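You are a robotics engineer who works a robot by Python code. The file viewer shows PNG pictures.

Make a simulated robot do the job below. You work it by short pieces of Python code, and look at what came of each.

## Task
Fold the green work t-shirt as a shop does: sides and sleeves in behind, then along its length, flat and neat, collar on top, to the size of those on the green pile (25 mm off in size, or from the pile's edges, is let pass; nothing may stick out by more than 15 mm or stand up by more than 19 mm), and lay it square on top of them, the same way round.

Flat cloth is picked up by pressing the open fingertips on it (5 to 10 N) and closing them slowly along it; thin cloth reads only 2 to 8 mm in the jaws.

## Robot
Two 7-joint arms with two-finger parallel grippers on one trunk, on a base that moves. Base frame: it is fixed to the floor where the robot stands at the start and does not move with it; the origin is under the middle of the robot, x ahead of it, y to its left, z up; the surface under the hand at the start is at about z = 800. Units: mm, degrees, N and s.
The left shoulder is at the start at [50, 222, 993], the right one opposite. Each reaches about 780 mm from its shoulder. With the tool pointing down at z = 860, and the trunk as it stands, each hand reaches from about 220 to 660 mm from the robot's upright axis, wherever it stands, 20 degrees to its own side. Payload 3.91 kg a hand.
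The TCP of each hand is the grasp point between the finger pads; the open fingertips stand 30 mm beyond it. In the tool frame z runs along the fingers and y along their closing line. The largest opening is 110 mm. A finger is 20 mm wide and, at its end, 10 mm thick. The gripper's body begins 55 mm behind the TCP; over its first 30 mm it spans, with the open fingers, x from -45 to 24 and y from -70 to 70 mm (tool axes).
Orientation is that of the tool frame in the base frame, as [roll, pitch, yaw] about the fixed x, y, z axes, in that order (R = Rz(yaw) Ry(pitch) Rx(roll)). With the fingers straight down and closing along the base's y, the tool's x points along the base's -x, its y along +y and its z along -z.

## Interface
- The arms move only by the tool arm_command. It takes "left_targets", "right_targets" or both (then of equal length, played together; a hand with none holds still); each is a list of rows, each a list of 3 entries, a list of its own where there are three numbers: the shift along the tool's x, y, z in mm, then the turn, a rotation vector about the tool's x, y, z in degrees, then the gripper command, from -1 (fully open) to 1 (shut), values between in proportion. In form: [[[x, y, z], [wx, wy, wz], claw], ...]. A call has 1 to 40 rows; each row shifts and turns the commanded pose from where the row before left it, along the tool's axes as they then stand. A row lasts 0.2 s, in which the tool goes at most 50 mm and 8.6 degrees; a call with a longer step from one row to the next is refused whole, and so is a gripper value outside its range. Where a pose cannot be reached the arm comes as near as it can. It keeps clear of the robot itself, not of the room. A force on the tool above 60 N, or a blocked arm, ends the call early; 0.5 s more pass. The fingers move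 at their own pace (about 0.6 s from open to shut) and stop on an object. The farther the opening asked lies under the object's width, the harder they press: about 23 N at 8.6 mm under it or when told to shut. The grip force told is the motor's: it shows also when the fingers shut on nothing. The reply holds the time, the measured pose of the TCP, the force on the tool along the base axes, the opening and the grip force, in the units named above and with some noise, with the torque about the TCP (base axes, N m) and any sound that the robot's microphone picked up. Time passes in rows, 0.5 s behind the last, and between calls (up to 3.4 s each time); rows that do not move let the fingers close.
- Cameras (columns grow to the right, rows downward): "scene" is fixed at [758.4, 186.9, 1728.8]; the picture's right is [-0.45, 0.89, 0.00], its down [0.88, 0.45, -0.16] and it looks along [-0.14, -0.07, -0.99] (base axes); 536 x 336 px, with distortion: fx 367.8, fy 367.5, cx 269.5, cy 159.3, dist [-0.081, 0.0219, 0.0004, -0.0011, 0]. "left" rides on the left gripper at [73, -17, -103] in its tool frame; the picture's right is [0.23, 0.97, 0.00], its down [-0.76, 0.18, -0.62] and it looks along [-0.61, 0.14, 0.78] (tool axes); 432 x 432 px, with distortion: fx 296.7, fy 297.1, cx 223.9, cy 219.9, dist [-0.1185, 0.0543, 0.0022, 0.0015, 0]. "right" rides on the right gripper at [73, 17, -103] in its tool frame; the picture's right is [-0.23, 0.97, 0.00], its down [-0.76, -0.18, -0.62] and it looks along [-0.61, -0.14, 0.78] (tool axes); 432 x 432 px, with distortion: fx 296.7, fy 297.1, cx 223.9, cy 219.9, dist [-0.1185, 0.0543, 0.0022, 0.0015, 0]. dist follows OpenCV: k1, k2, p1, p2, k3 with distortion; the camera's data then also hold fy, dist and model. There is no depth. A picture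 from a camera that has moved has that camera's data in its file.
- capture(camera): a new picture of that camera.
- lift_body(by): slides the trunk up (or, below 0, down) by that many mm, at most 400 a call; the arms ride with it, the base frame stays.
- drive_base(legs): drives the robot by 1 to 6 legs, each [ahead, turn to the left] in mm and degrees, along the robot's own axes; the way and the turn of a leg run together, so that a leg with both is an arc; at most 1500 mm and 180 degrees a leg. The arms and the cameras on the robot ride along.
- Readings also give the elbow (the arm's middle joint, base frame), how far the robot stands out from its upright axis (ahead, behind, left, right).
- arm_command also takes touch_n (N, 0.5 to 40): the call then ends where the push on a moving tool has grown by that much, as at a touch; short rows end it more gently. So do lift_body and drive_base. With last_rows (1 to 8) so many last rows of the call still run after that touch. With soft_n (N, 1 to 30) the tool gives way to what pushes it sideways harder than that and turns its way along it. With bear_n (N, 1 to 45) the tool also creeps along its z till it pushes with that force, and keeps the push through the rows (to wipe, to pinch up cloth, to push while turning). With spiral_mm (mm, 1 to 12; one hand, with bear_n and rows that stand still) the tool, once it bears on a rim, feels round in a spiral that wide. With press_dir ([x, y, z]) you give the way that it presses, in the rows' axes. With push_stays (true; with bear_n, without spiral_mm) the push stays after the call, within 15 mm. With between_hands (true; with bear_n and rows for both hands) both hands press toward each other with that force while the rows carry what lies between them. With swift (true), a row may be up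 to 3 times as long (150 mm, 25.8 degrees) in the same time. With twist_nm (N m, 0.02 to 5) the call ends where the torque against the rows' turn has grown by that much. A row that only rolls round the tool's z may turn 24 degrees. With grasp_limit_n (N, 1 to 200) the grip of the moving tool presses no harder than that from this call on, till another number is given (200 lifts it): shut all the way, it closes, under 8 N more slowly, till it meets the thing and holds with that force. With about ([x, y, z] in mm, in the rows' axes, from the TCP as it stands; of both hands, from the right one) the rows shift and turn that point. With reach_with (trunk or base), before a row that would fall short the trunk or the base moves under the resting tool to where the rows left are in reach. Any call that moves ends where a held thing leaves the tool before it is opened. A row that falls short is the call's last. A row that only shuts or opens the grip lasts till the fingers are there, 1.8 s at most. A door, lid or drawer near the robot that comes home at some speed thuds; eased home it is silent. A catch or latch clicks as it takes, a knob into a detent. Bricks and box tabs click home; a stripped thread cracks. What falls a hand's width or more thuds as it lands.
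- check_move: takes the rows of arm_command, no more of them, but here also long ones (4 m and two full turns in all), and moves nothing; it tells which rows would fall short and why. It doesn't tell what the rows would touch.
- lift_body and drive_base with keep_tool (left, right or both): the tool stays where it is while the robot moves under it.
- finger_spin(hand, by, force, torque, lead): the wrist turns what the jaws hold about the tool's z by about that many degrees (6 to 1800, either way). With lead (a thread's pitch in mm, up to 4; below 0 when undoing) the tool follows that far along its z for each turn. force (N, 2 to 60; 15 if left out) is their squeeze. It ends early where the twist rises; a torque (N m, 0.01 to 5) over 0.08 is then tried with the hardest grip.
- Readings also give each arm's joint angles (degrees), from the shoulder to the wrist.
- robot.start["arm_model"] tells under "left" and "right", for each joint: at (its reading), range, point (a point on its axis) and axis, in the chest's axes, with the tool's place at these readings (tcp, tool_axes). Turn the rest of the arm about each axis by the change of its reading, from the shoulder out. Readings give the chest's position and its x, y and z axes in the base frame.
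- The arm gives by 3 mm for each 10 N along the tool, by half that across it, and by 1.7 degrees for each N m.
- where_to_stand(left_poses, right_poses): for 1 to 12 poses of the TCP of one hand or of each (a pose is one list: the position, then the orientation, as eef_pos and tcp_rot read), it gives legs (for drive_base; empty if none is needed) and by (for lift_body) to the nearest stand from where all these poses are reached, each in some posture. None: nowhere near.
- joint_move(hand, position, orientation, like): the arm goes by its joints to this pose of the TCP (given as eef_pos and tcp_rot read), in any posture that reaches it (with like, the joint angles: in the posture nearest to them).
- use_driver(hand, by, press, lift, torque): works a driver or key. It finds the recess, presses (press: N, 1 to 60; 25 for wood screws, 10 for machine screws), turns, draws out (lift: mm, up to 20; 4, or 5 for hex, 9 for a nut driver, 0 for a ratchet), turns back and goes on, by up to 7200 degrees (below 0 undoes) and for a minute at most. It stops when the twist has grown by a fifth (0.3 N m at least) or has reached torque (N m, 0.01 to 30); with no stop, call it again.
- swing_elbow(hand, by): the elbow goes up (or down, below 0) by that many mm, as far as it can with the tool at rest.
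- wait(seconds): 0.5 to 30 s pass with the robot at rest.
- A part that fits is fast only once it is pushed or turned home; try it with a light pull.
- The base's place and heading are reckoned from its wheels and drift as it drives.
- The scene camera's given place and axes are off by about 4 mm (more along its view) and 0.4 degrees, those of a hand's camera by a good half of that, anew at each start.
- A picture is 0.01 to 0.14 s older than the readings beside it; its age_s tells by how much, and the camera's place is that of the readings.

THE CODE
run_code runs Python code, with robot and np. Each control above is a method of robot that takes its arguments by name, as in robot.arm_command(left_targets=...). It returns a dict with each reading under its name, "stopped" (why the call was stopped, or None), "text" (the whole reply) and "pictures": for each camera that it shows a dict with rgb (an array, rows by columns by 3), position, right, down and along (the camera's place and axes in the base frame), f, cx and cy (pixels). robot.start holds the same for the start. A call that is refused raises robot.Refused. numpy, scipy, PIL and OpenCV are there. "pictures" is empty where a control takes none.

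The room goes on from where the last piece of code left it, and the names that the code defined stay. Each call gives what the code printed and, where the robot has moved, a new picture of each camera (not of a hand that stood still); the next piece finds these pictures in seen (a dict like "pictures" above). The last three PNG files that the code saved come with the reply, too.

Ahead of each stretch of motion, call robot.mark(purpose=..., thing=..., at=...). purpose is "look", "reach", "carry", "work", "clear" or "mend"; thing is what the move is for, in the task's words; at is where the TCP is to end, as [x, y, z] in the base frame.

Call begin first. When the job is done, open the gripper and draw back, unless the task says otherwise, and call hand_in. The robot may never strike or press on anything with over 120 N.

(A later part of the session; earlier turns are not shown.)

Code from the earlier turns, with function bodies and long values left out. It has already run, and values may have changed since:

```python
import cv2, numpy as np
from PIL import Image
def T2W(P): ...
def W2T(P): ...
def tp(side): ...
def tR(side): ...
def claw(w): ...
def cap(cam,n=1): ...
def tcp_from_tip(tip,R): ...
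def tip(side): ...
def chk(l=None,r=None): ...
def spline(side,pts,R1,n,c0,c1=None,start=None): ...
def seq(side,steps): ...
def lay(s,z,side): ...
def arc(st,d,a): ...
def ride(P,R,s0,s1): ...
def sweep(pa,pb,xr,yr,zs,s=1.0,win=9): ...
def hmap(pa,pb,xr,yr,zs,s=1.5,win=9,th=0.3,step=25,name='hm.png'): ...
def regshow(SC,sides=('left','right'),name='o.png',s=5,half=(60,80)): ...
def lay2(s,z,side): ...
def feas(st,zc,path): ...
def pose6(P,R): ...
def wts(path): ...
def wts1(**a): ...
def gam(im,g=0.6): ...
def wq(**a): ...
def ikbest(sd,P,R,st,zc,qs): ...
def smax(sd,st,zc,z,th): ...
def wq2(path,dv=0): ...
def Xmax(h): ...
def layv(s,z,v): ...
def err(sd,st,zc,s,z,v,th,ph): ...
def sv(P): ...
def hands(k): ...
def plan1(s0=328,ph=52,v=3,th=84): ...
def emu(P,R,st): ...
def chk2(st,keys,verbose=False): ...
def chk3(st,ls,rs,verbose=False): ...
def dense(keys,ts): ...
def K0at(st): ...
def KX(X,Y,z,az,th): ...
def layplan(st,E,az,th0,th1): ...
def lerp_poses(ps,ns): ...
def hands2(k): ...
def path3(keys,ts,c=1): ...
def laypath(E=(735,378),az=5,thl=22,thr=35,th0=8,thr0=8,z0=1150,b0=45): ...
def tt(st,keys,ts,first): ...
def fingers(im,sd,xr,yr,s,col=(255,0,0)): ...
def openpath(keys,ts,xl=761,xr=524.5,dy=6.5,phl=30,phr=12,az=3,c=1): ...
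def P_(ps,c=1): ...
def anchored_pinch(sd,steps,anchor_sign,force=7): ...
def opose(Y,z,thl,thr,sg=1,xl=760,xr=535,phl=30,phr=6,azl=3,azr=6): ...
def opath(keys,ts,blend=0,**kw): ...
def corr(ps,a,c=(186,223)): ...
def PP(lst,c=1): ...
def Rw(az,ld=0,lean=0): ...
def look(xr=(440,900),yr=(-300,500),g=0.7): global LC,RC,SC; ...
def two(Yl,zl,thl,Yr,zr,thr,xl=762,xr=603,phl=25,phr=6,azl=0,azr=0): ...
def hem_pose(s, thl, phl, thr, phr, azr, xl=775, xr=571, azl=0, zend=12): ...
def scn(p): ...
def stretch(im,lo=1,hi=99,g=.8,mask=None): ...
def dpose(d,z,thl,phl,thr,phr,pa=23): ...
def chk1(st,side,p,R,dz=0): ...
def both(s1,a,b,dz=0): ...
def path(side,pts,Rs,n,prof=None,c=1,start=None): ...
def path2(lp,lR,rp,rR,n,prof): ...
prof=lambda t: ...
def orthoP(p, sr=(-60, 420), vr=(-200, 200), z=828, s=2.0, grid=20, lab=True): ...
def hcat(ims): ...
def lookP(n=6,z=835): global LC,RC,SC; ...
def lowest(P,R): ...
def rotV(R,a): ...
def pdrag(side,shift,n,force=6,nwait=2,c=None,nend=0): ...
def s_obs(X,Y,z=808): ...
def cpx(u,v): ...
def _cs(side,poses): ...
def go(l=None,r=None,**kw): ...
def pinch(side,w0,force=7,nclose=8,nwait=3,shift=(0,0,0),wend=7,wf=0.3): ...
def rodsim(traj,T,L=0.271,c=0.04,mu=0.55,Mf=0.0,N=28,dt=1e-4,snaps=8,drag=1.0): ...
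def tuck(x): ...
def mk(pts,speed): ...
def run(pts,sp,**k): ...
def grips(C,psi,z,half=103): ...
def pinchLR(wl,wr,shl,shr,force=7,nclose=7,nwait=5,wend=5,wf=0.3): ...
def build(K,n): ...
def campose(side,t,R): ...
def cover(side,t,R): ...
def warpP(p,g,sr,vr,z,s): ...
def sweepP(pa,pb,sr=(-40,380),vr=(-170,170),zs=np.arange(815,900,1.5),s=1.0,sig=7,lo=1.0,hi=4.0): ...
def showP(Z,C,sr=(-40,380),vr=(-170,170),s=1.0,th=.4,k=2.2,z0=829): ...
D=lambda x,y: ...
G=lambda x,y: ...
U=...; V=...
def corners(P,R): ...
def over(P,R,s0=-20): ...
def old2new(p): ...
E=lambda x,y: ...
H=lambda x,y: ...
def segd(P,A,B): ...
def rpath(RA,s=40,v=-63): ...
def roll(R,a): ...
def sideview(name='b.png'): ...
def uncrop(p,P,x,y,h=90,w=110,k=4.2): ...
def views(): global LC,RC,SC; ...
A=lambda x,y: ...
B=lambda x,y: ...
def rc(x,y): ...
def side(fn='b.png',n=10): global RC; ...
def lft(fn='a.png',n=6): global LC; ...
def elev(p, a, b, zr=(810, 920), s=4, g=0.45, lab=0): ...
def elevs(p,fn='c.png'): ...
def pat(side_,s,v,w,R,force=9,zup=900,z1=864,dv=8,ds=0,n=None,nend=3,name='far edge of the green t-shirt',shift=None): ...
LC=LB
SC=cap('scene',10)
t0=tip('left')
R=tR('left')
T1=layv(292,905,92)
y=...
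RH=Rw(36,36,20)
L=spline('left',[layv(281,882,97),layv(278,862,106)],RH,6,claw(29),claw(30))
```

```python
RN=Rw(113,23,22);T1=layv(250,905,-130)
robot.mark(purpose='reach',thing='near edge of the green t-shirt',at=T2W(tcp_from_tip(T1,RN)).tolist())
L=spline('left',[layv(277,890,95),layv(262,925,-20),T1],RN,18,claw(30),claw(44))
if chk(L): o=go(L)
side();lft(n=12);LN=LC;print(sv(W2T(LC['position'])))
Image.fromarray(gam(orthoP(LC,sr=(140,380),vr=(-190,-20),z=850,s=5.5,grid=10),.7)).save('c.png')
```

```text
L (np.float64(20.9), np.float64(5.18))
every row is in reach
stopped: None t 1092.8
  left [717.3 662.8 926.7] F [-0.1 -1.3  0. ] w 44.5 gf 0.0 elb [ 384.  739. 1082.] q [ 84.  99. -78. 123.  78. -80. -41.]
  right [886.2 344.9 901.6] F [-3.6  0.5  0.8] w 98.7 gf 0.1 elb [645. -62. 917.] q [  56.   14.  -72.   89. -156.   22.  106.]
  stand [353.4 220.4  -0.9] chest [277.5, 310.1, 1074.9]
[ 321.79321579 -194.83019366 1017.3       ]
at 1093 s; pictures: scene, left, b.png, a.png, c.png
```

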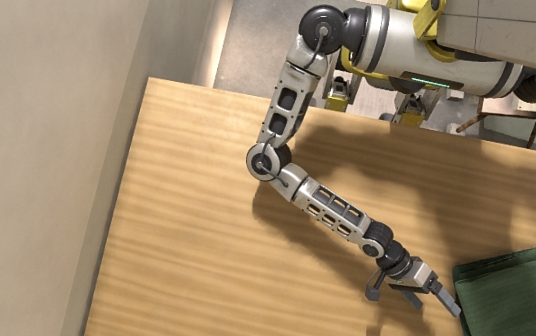

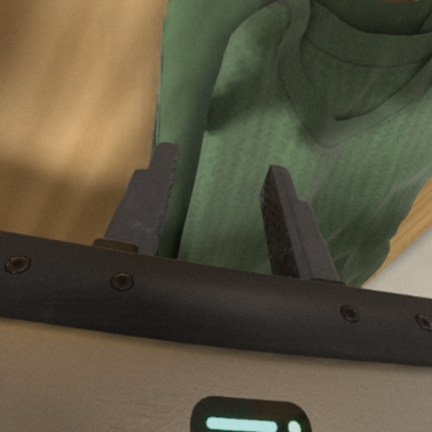

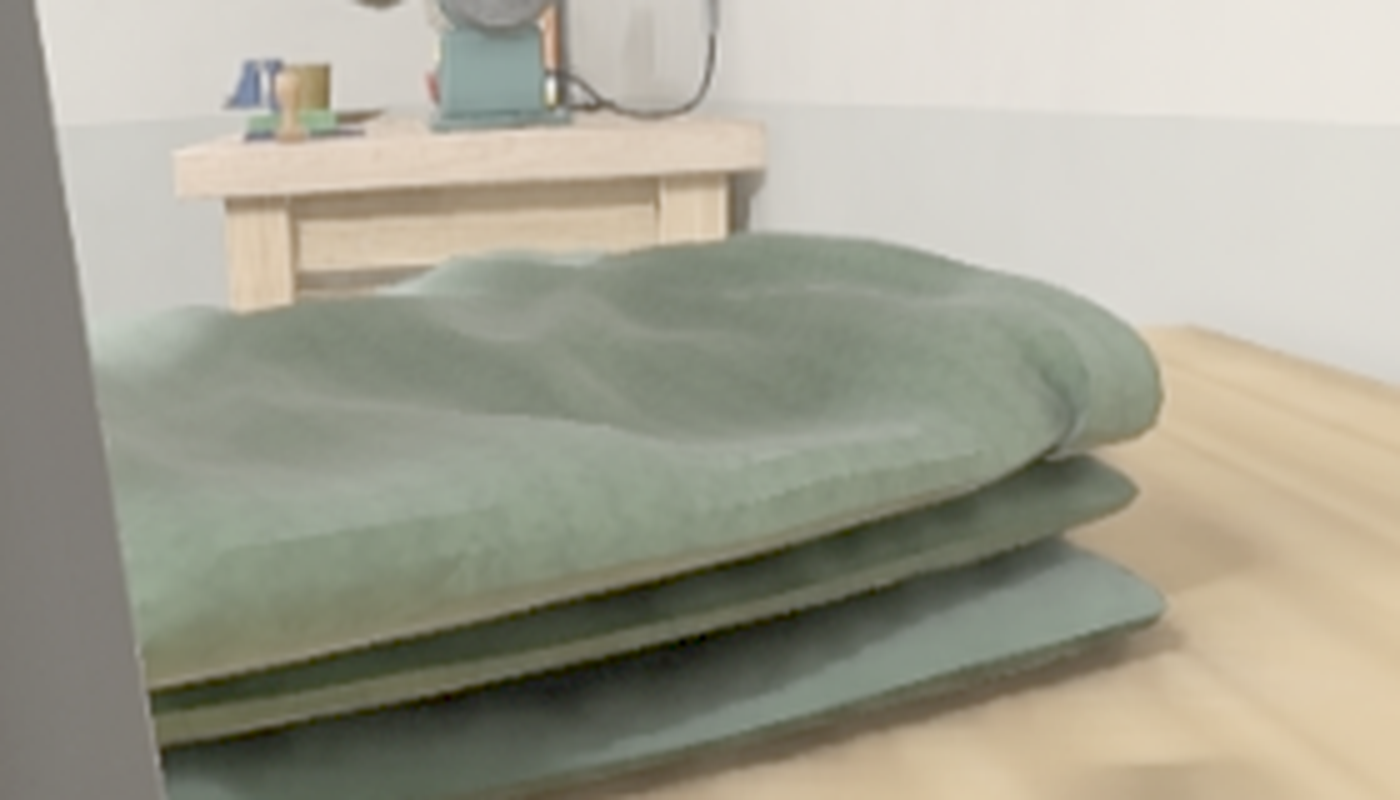

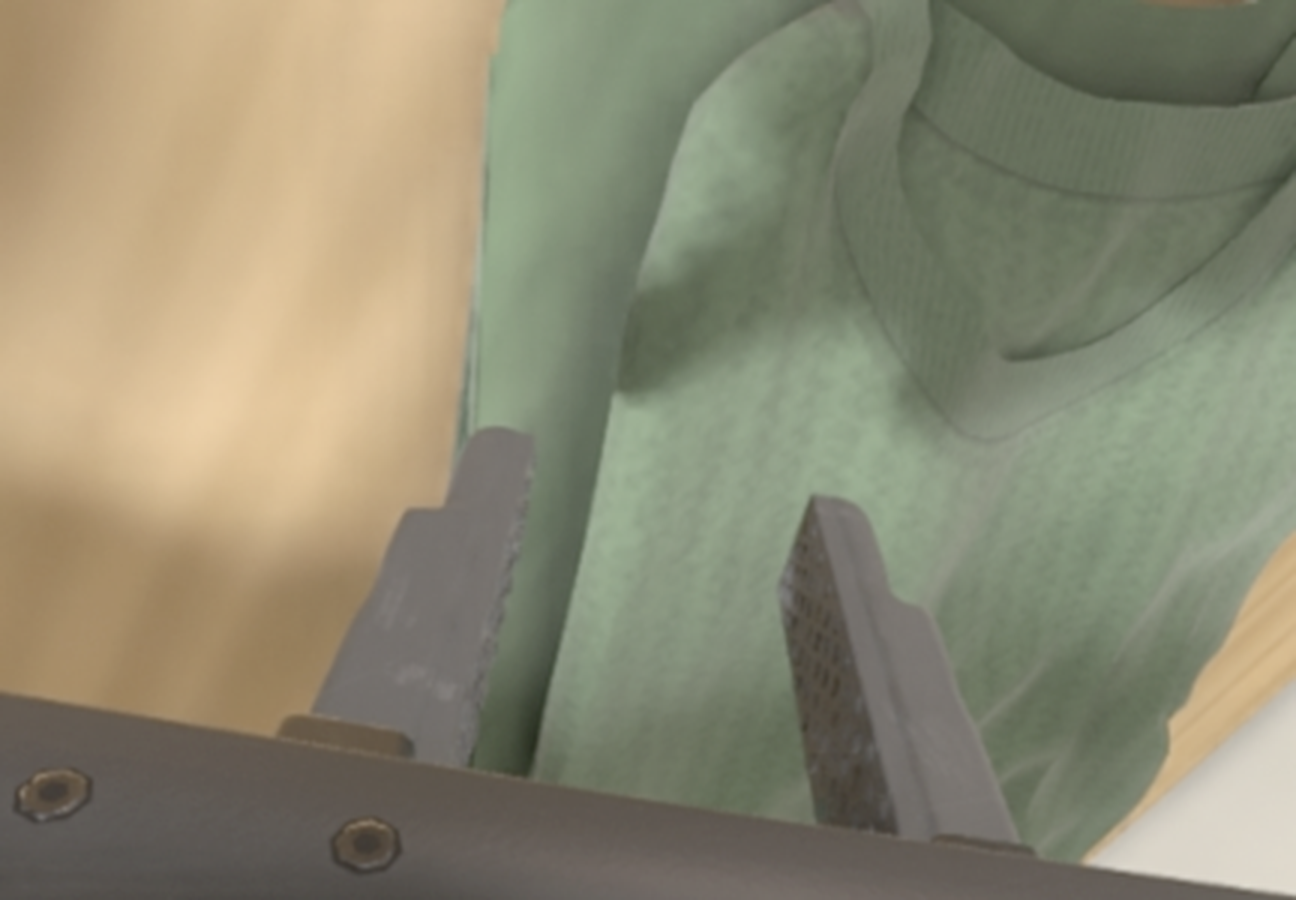

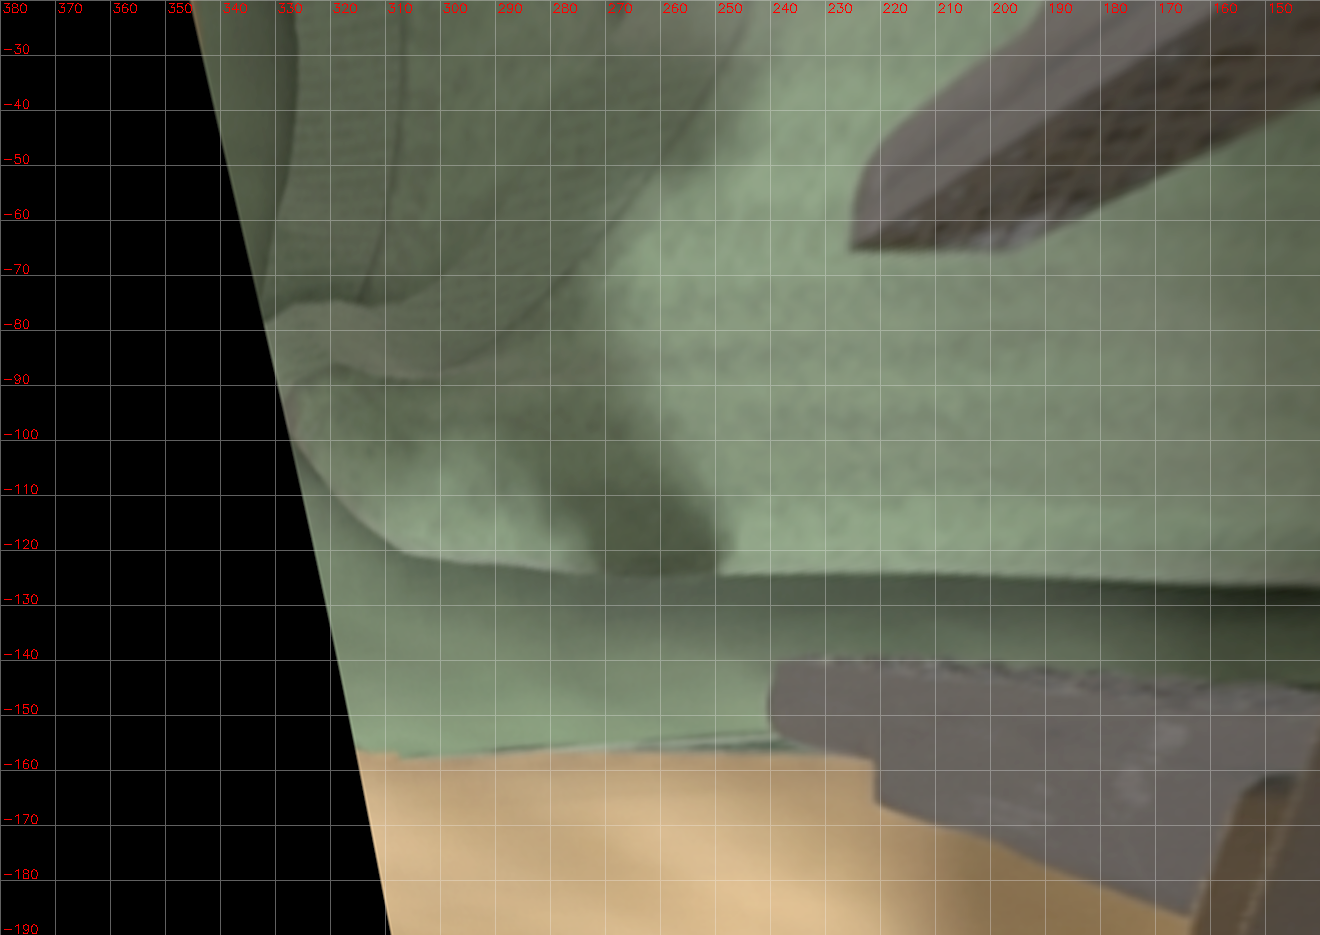

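```python
RN=Rw(113,23,10);T1=layv(290,850,-116)
robot.mark(purpose='reach',thing='near shoulder of the green t-shirt',at=T2W(tcp_from_tip(T1,RN)).tolist())
L=spline('left',[layv(282,882,-120),T1],RN,7,claw(44),claw(36))
if chk(L): o=go(L)
print(sv(tip('left')));lft()
Image.fromarray(gam(orthoP(LC,sr=(220,380),vr=(-170,-20),z=850,s=5.5,grid=10),.7)).save('c.png')
```

```text
L (np.float64(11.6), np.float64(1.98))
every row is in reach
stopped: None t 1094.7
  left [719.5 708.4 879.4] F [ 2.2  0.2 -0.1] w 35.5 gf 0.1 elb [ 404.  740. 1077.] q [ 84.  95. -86. 107.  84. -80. -54.]
  right [886.2 344.9 901.6] F [-3.7  0.6  0. ] w 98.7 gf 0.0 elb [645. -62. 917.] q [  56.   14.  -72.   89. -156.   22.  106.]
  stand [353.4 220.4  -0.9] chest [277.5, 310.1, 1074.4]
[ 290.45710316 -115.81938697  849.84672022]
at 1095 s; pictures: scene, left, a.png, c.png
```

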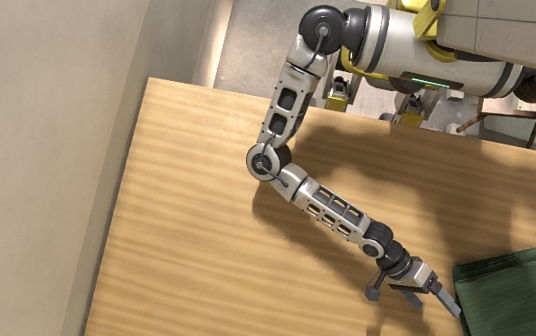

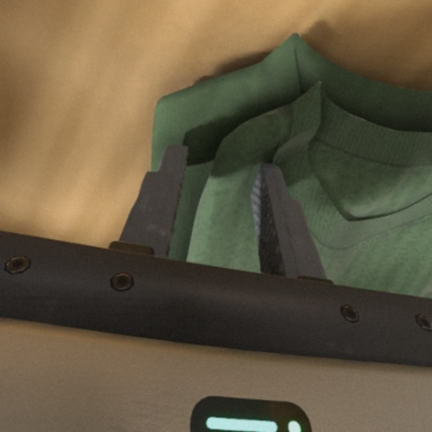

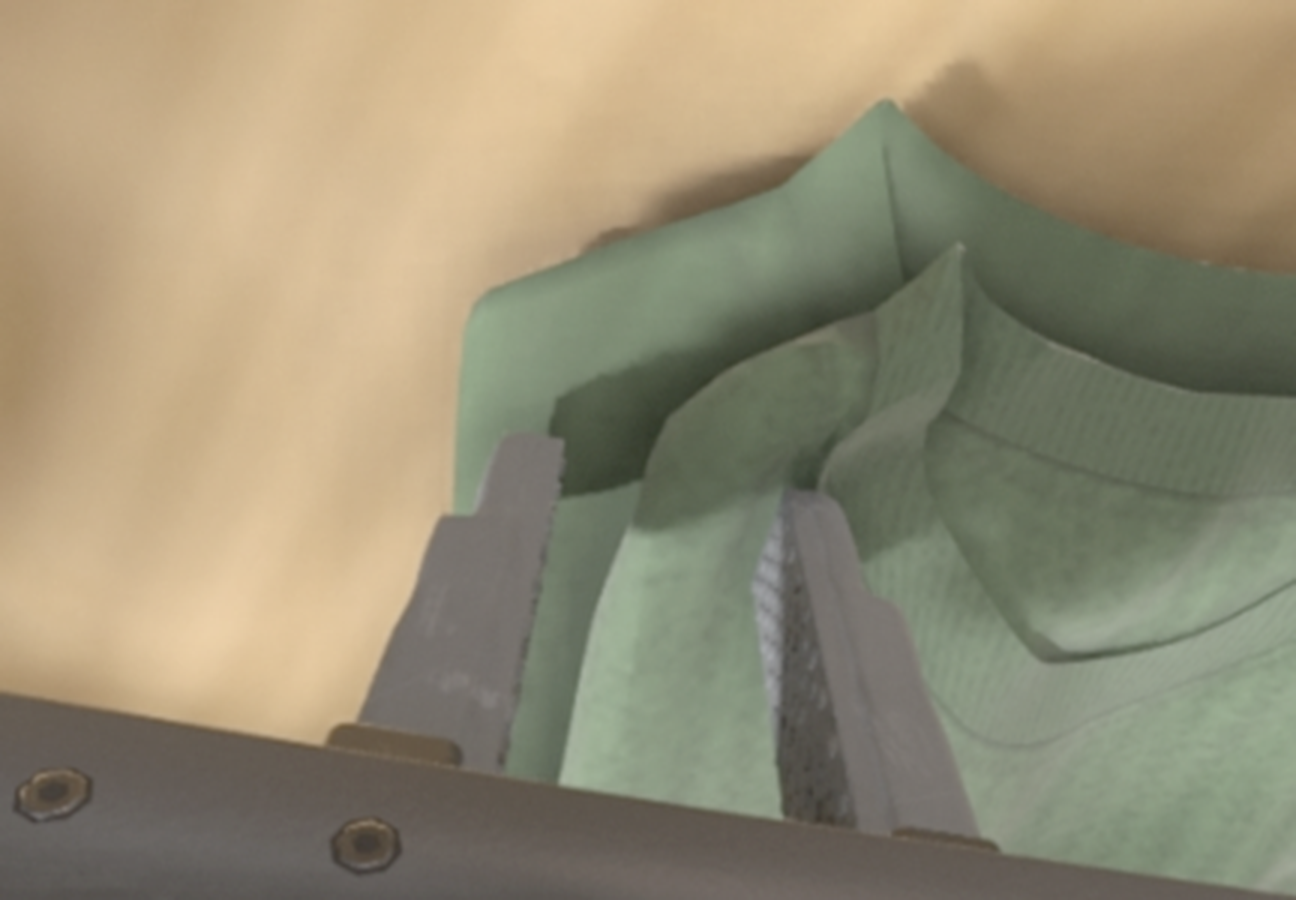

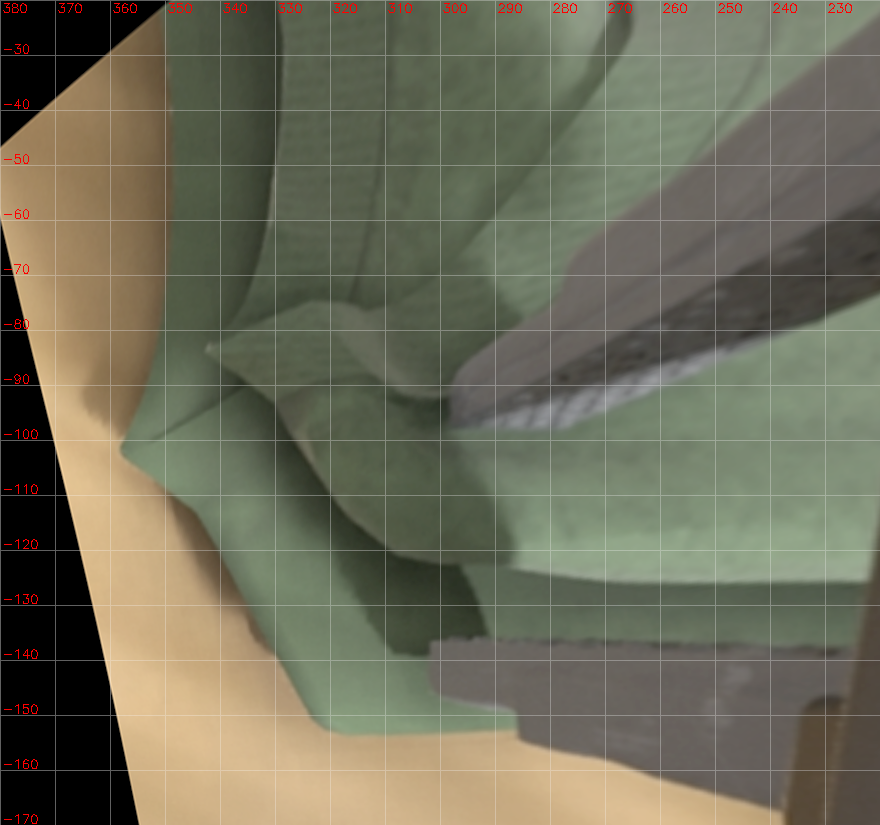

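```python
R=tR('left')
L=seq('left',[(layv(290,847.3,-116),R,1,35),(layv(290,846,-112),R,5,8),(layv(290,846,-112),R,3,0.3)])
L[-3:]=[(p,R_,1) for p,R_,c in L[-3:]]
o=go(L);print(sv(tip('left')));lft()
```

```text
stopped: None t 1097.3
  left [723.5 709.4 876.5] F [ 2.3 -0.7 -0.2] w 3.5 gf 19.7 elb [ 408.  741. 1076.] q [ 83.  94. -86. 106.  84. -79. -53.]
  right [886.2 344.9 901.6] F [-3.6  0.6  0. ] w 98.7 gf 0.0 elb [645. -62. 917.] q [  56.   14.  -72.   89. -156.   22.  106.]
  stand [353.5 220.3  -0.9] chest [277.5, 310.0, 1074.4]
[ 289.90363633 -111.72898792  846.95576741]
at 1098 s; pictures: scene, left, a.png
```

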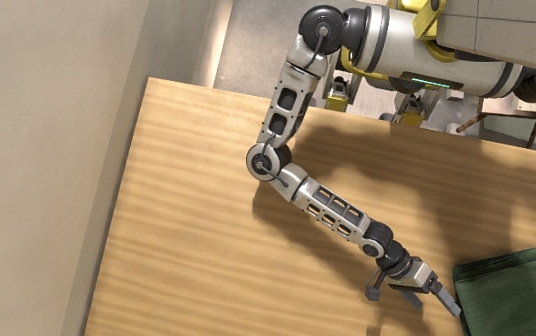

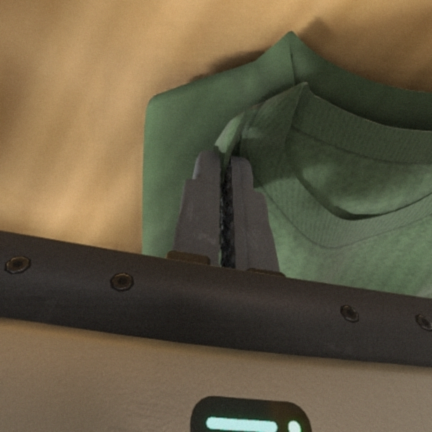

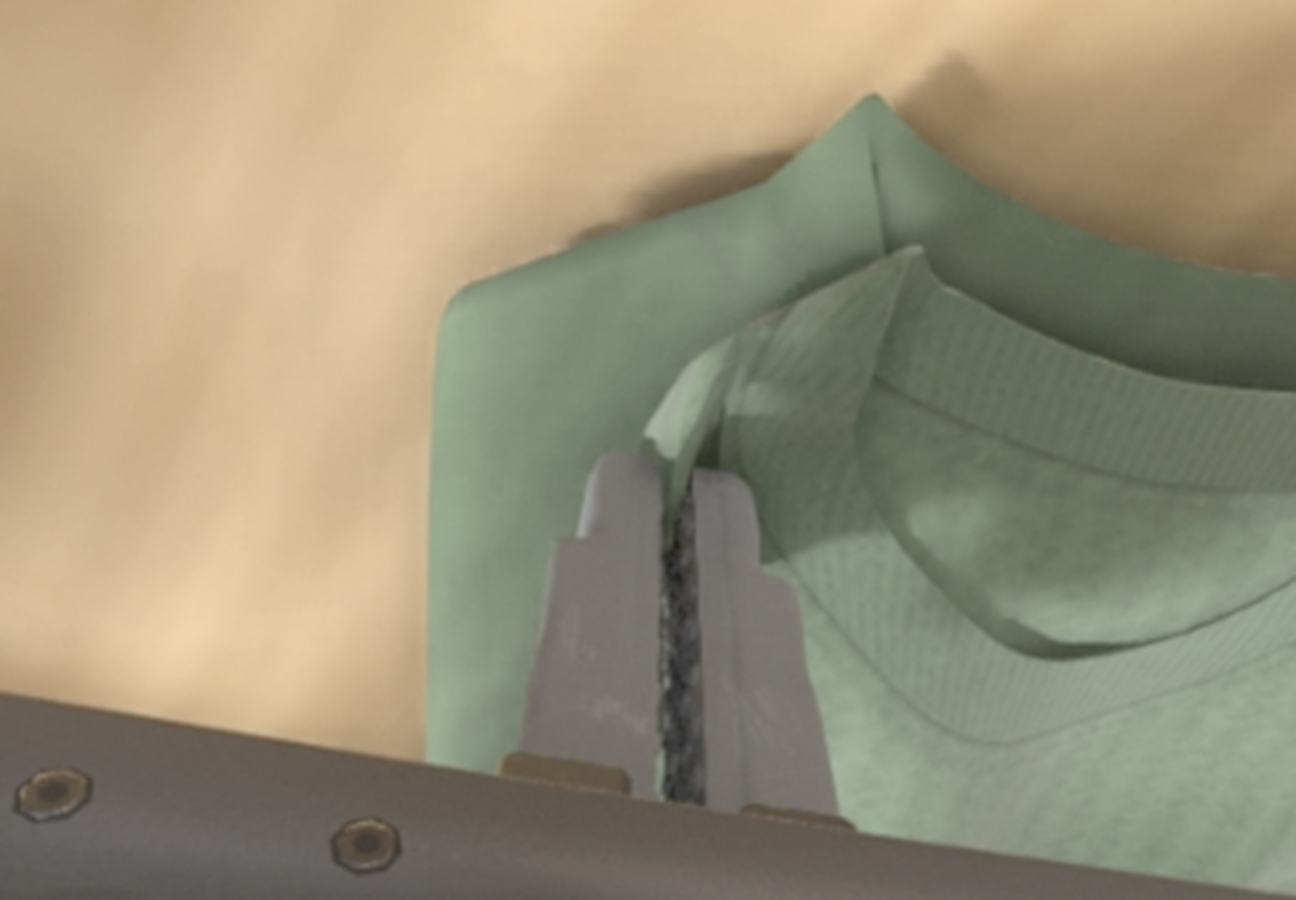

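```python
t0=tip('left');R=tR('left');D=U*12-V*9
robot.mark(purpose='work',thing='near shoulder of the green t-shirt',at=T2W(tp('left')+D+[0,0,2]).tolist())
L=[(tcp_from_tip(t0+D*k/7+[0,0,dz],R),R,1) for k,dz in zip(range(1,8),(3,5,6,6,5,4,2))]
o=go(L);print(sv(tip('left')))
side();lft();SC=cap('scene',10)
Image.fromarray(hcat([gam(orthoP(scn(SC),sr=(-60,200),vr=(-180,60),z=850,s=3),.55),gam(orthoP(LC,sr=(240,380),vr=(-170,20),z=845,s=4,grid=10),.7)])).save('c.png')
```

```text
stopped: None t 1099.3
  left [710.7 716.3 877.7] F [ 3.1 -2.   2.3] w 3.5 gf 20.0 elb [ 394.  739. 1078.] q [ 83.  97. -85. 108.  84. -79. -55.]
  right [886.2 344.9 901.6] F [-3.6  0.5  0.1] w 98.7 gf 0.0 elb [645. -62. 917.] q [  56.   14.  -72.   89. -156.   22.  106.]
  stand [353.5 220.3  -0.9] chest [277.5, 310.1, 1074.4]
[ 301.21446863 -120.82322086  848.15576741]
at 1099 s; pictures: scene, left, b.png, a.png, c.png
```

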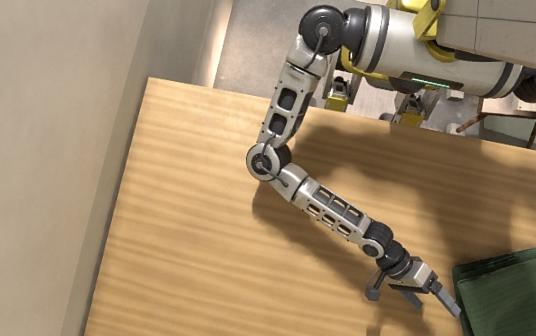

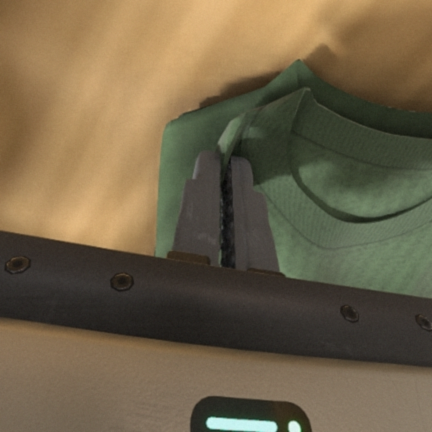

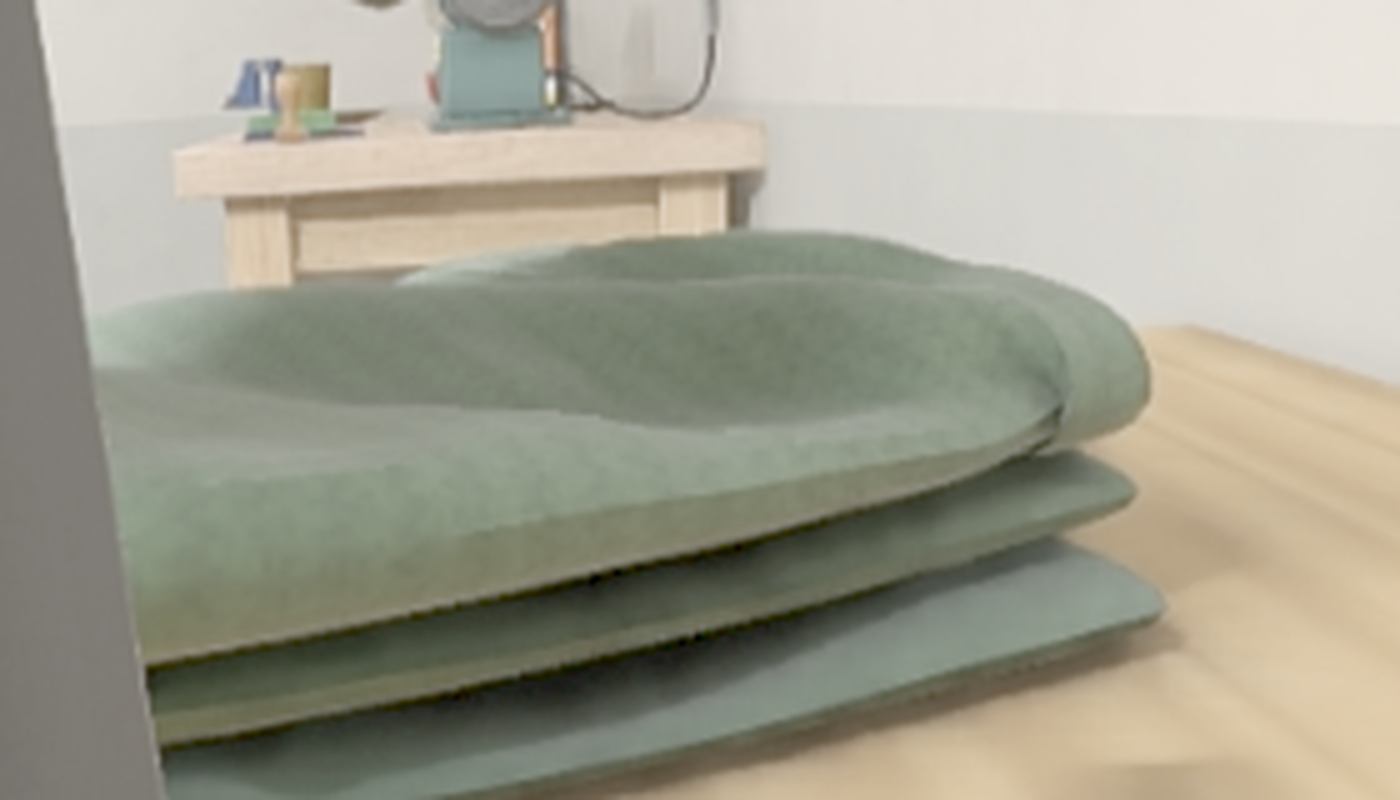

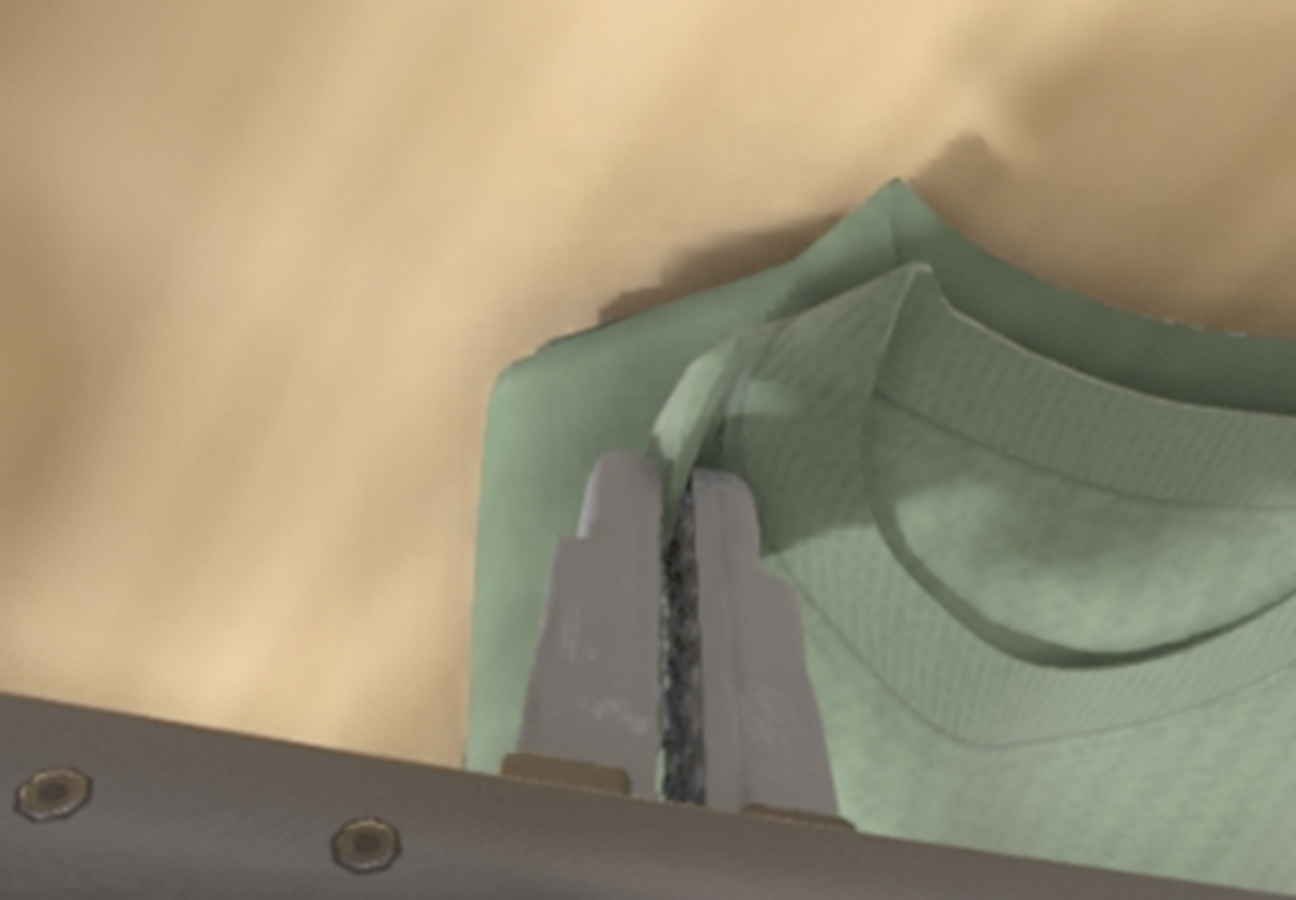

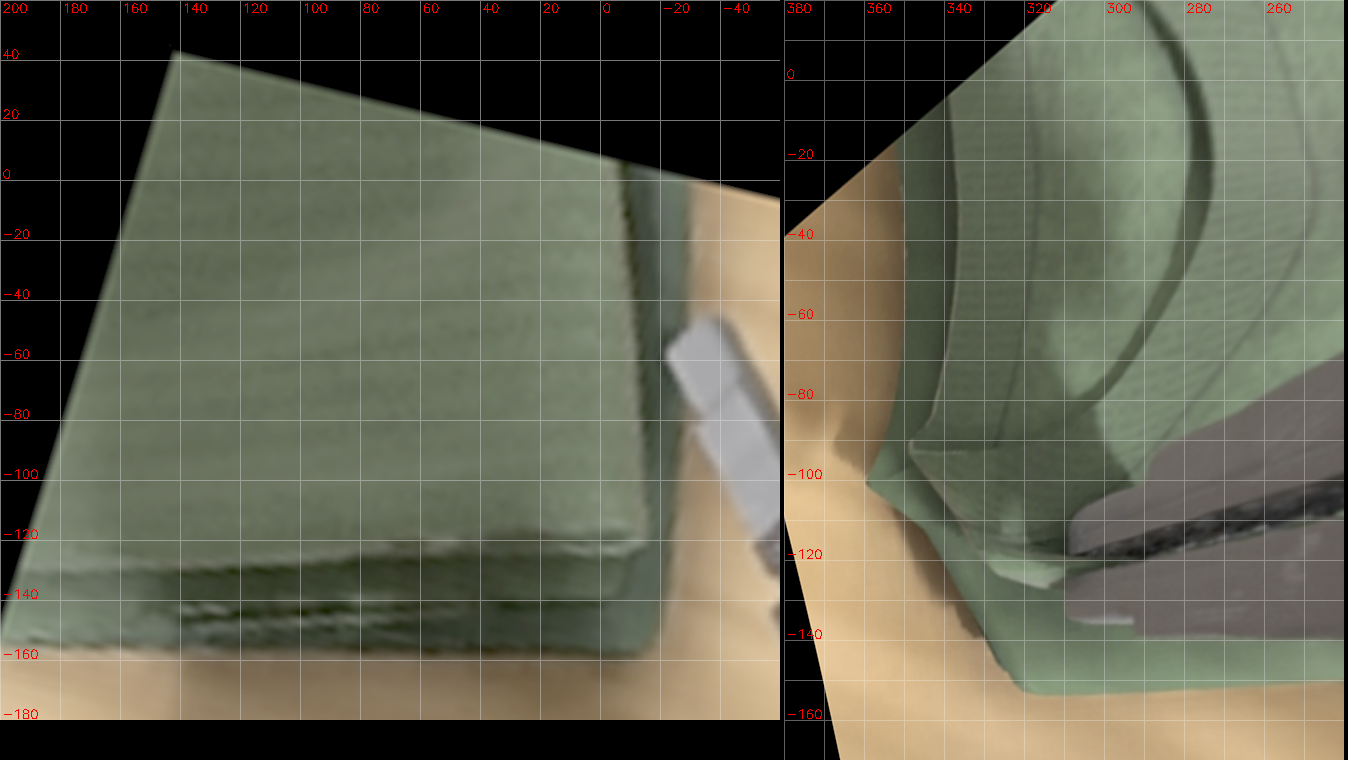

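```python
t0=tip('left');R=tR('left')
RE=Rw(26,23,8);T1=layv(275,900,-122)
robot.mark(purpose='clear',thing='near shoulder of the green t-shirt',at=T2W(tcp_from_tip(T1,RE)).tolist())
L=seq('left',[(t0-V*5+[0,0,2],R,2,14),(t0-V*10+[0,0,3],R,1,24),(t0-V*17+[0,0,8],R,2,24)])
L+=spline('left',[layv(296,885,-138),T1],RE,17,claw(24),claw(50),start=(t0-V*17+[0,0,8],R))
if chk(L): o=go(L)
side();lft(n=10);print(sv(W2T(LC['position'])))
Image.fromarray(gam(orthoP(LC,sr=(120,380),vr=(-170,20),z=855,s=4.5,grid=10),.7)).save('c.png')
```

```text
L (np.float64(5.1), np.float64(6.16))
every row is in reach
stopped: None t 1104.1
  left [720.7 692.1 930.3] F [ 0.2  1.  -1.1] w 48.8 gf 0.1 elb [ 417.  740. 1079.] q [  82.   93.  -74.  107.   88.  -91. -139.]
  right [886.1 344.9 901.6] F [-3.8  1.8  0.1] w 98.7 gf 0.1 elb [645. -62. 917.] q [  56.   14.  -72.   89. -156.   22.  106.]
  stand [353.4 220.4  -0.9] chest [277.4, 310.1, 1074.4]
[ 294.95040639  -69.26430027 1043.2       ]
at 1104 s; pictures: scene, left, b.png, a.png, c.png
```

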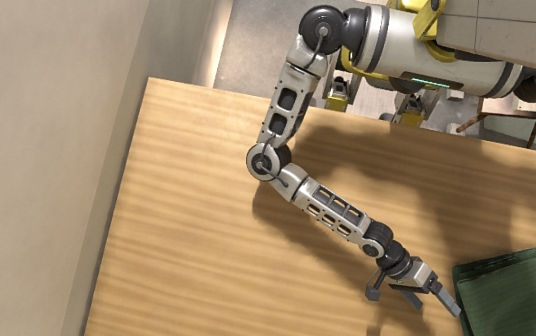

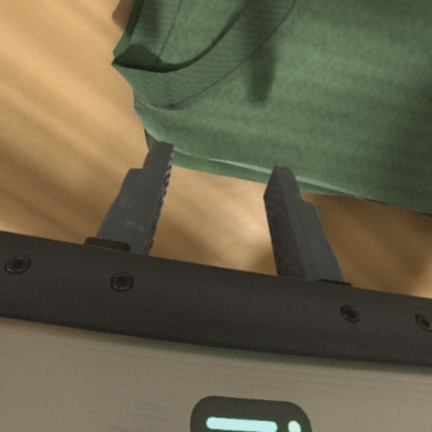

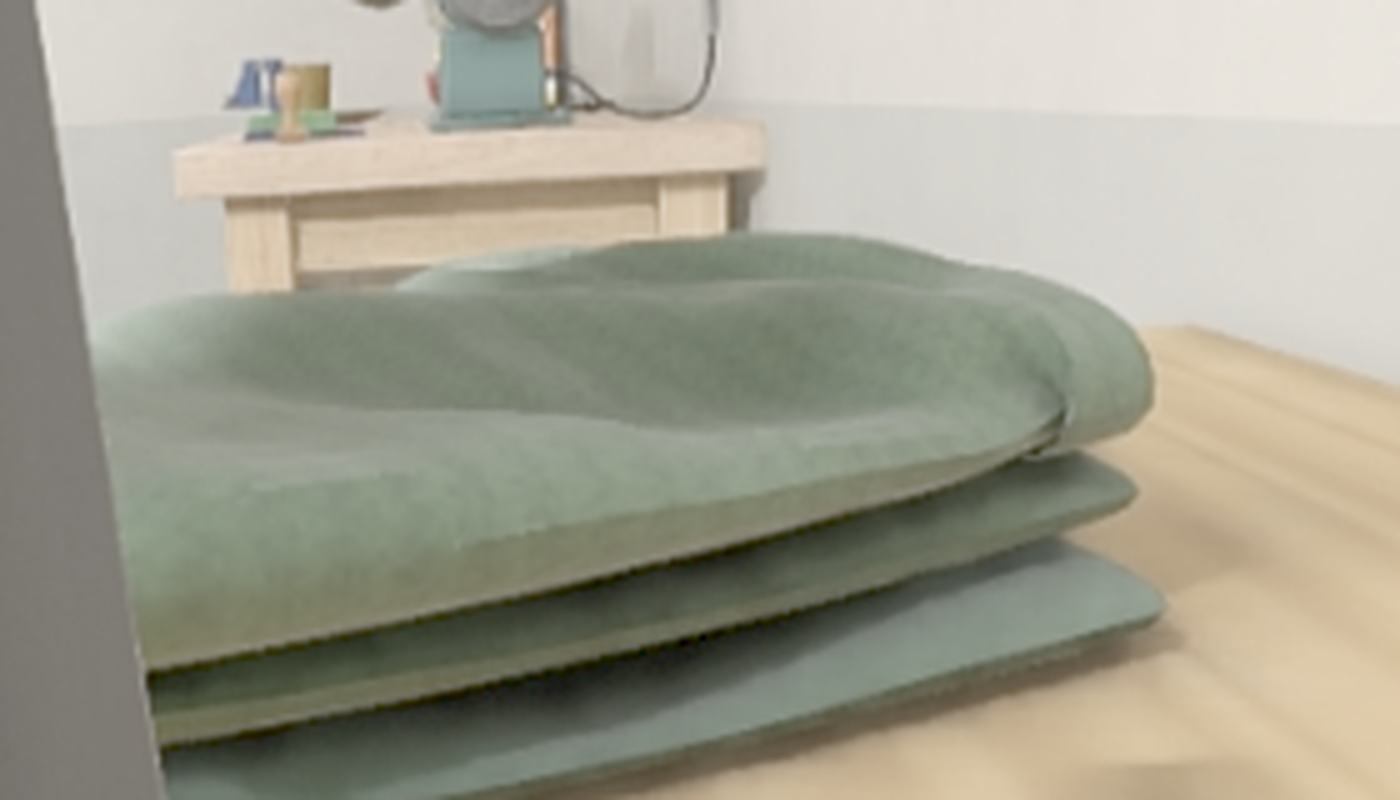

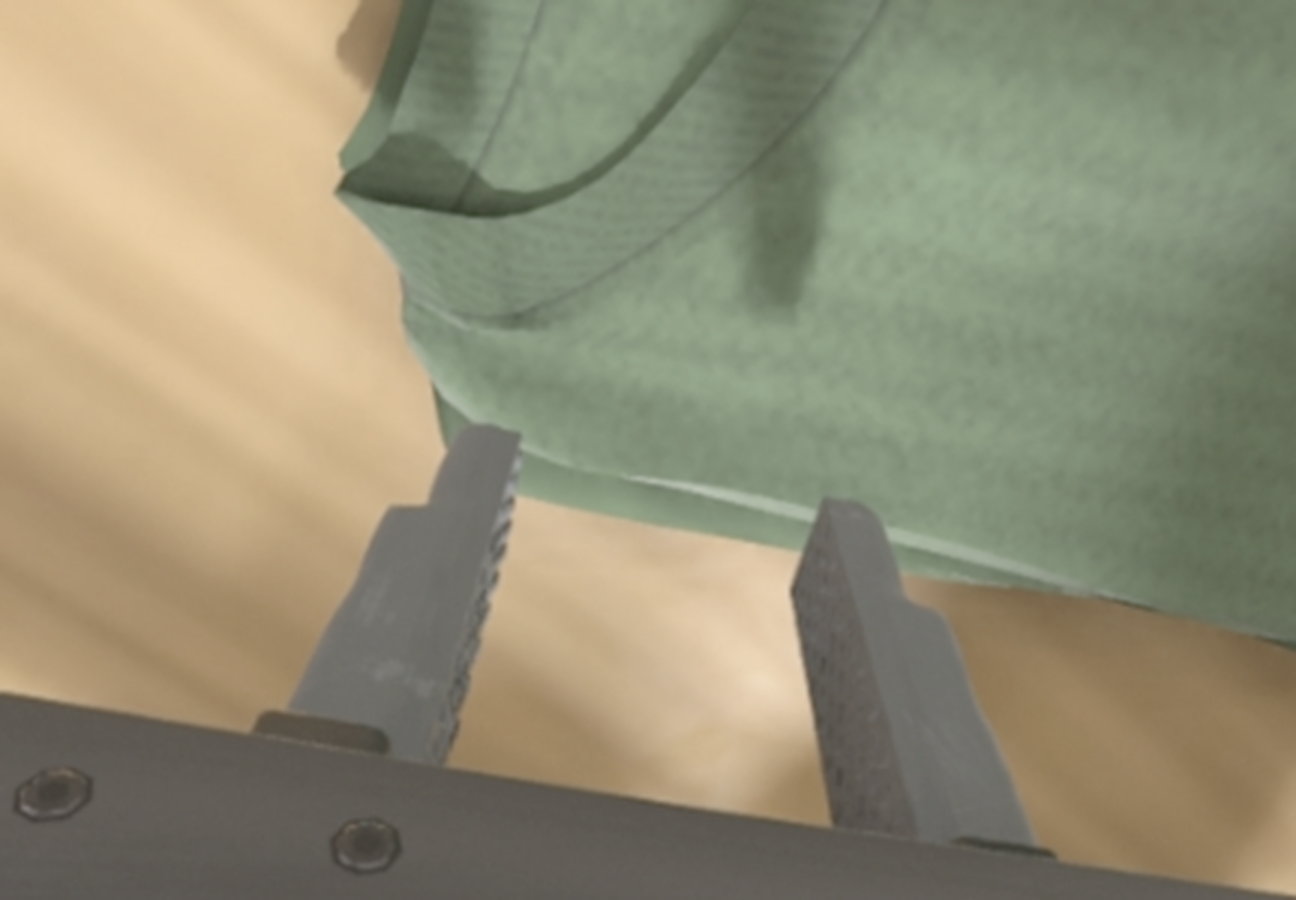

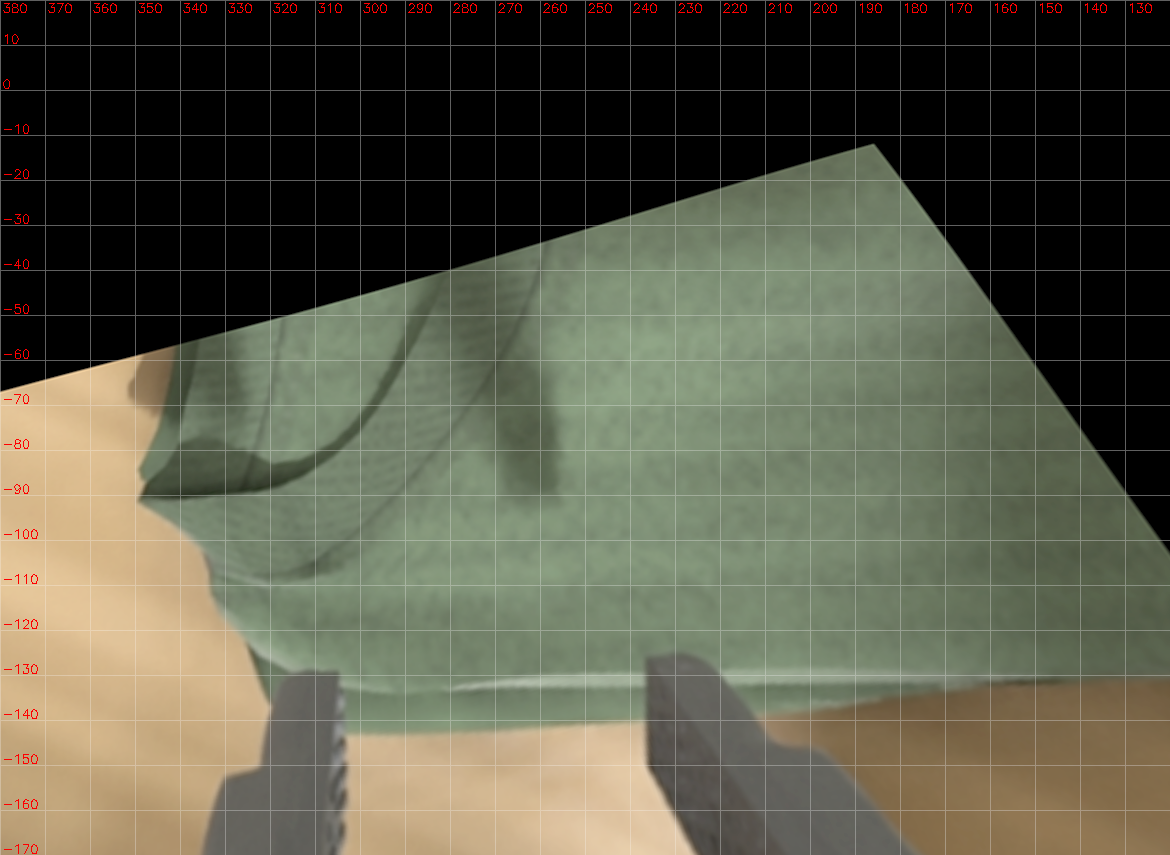

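```python
RL=Rw(24,24,36);T1=layv(185,975,25);T2=layv(115,975,35)
robot.mark(purpose='reach',thing='far edge of the green t-shirt',at=T2W(tcp_from_tip(T2,RL)).tolist())
L=spline('left',[layv(235,945,-55),T1],RL,12,claw(50),claw(108))
if chk(L): o=go(L)
LA=cap('left',20)
L=spline('left',[T2],RL,4,claw(108))
if chk(L): o=go(L)
LB=cap('left',20);LC=LB
Image.fromarray(np.hstack([gam(LA['rgb'][:300],.6),gam(LB['rgb'][:300],.6)])).resize((1728,600),Image.LANCZOS).save('a.png')
Z,C=sweepP(LA,LB,sr=(-40,320),vr=(-40,170),zs=np.arange(825,905,1.),sig=5)
Image.fromarray(showP(Z,C,sr=(-40,320),vr=(-40,170),k=4,z0=839,th=.35)).save('c.png')
Image.fromarray(gam(orthoP(LB,sr=(-40,320),vr=(-40,170),z=875,s=4),.6)).save('b.png')
```

```text
L (np.float64(17.5), np.float64(2.8))
every row is in reach
stopped: None t 1106.9
  left [879.1 662.1 999.4] F [1.1 0.8 0.1] w 107.6 gf 0.1 elb [ 517.  718. 1080.] q [  90.   73.  -75.   97.   65.  -80. -131.]
  right [886.  344.9 901.7] F [-3.6  0.7  0.6] w 98.7 gf 0.1 elb [645. -62. 918.] q [  56.   14.  -72.   89. -157.   22.  106.]
  stand [353.4 220.4  -0.9] chest [277.3, 310.1, 1075.5]
L (np.float64(20.5), np.float64(0.1))
every row is in reach
stopped: None t 1108.1
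  left [915.2 601.2 999.1] F [ 1.8  0.8 -1.2] w 107.6 gf 0.1 elb [ 568.  692. 1085.] q [  92.   62.  -79.   94.   62.  -83. -125.]
  right [886.  345.  901.7] F [-2.6  0.3  0.2] w 98.7 gf 0.0 elb [645. -62. 917.] q [  56.   14.  -72.   89. -157.   22.  106.]
  stand [353.4 220.4  -0.9] chest [277.4, 310.1, 1075.0]
at 1108 s; pictures: scene, left, a.png, c.png, b.png
```

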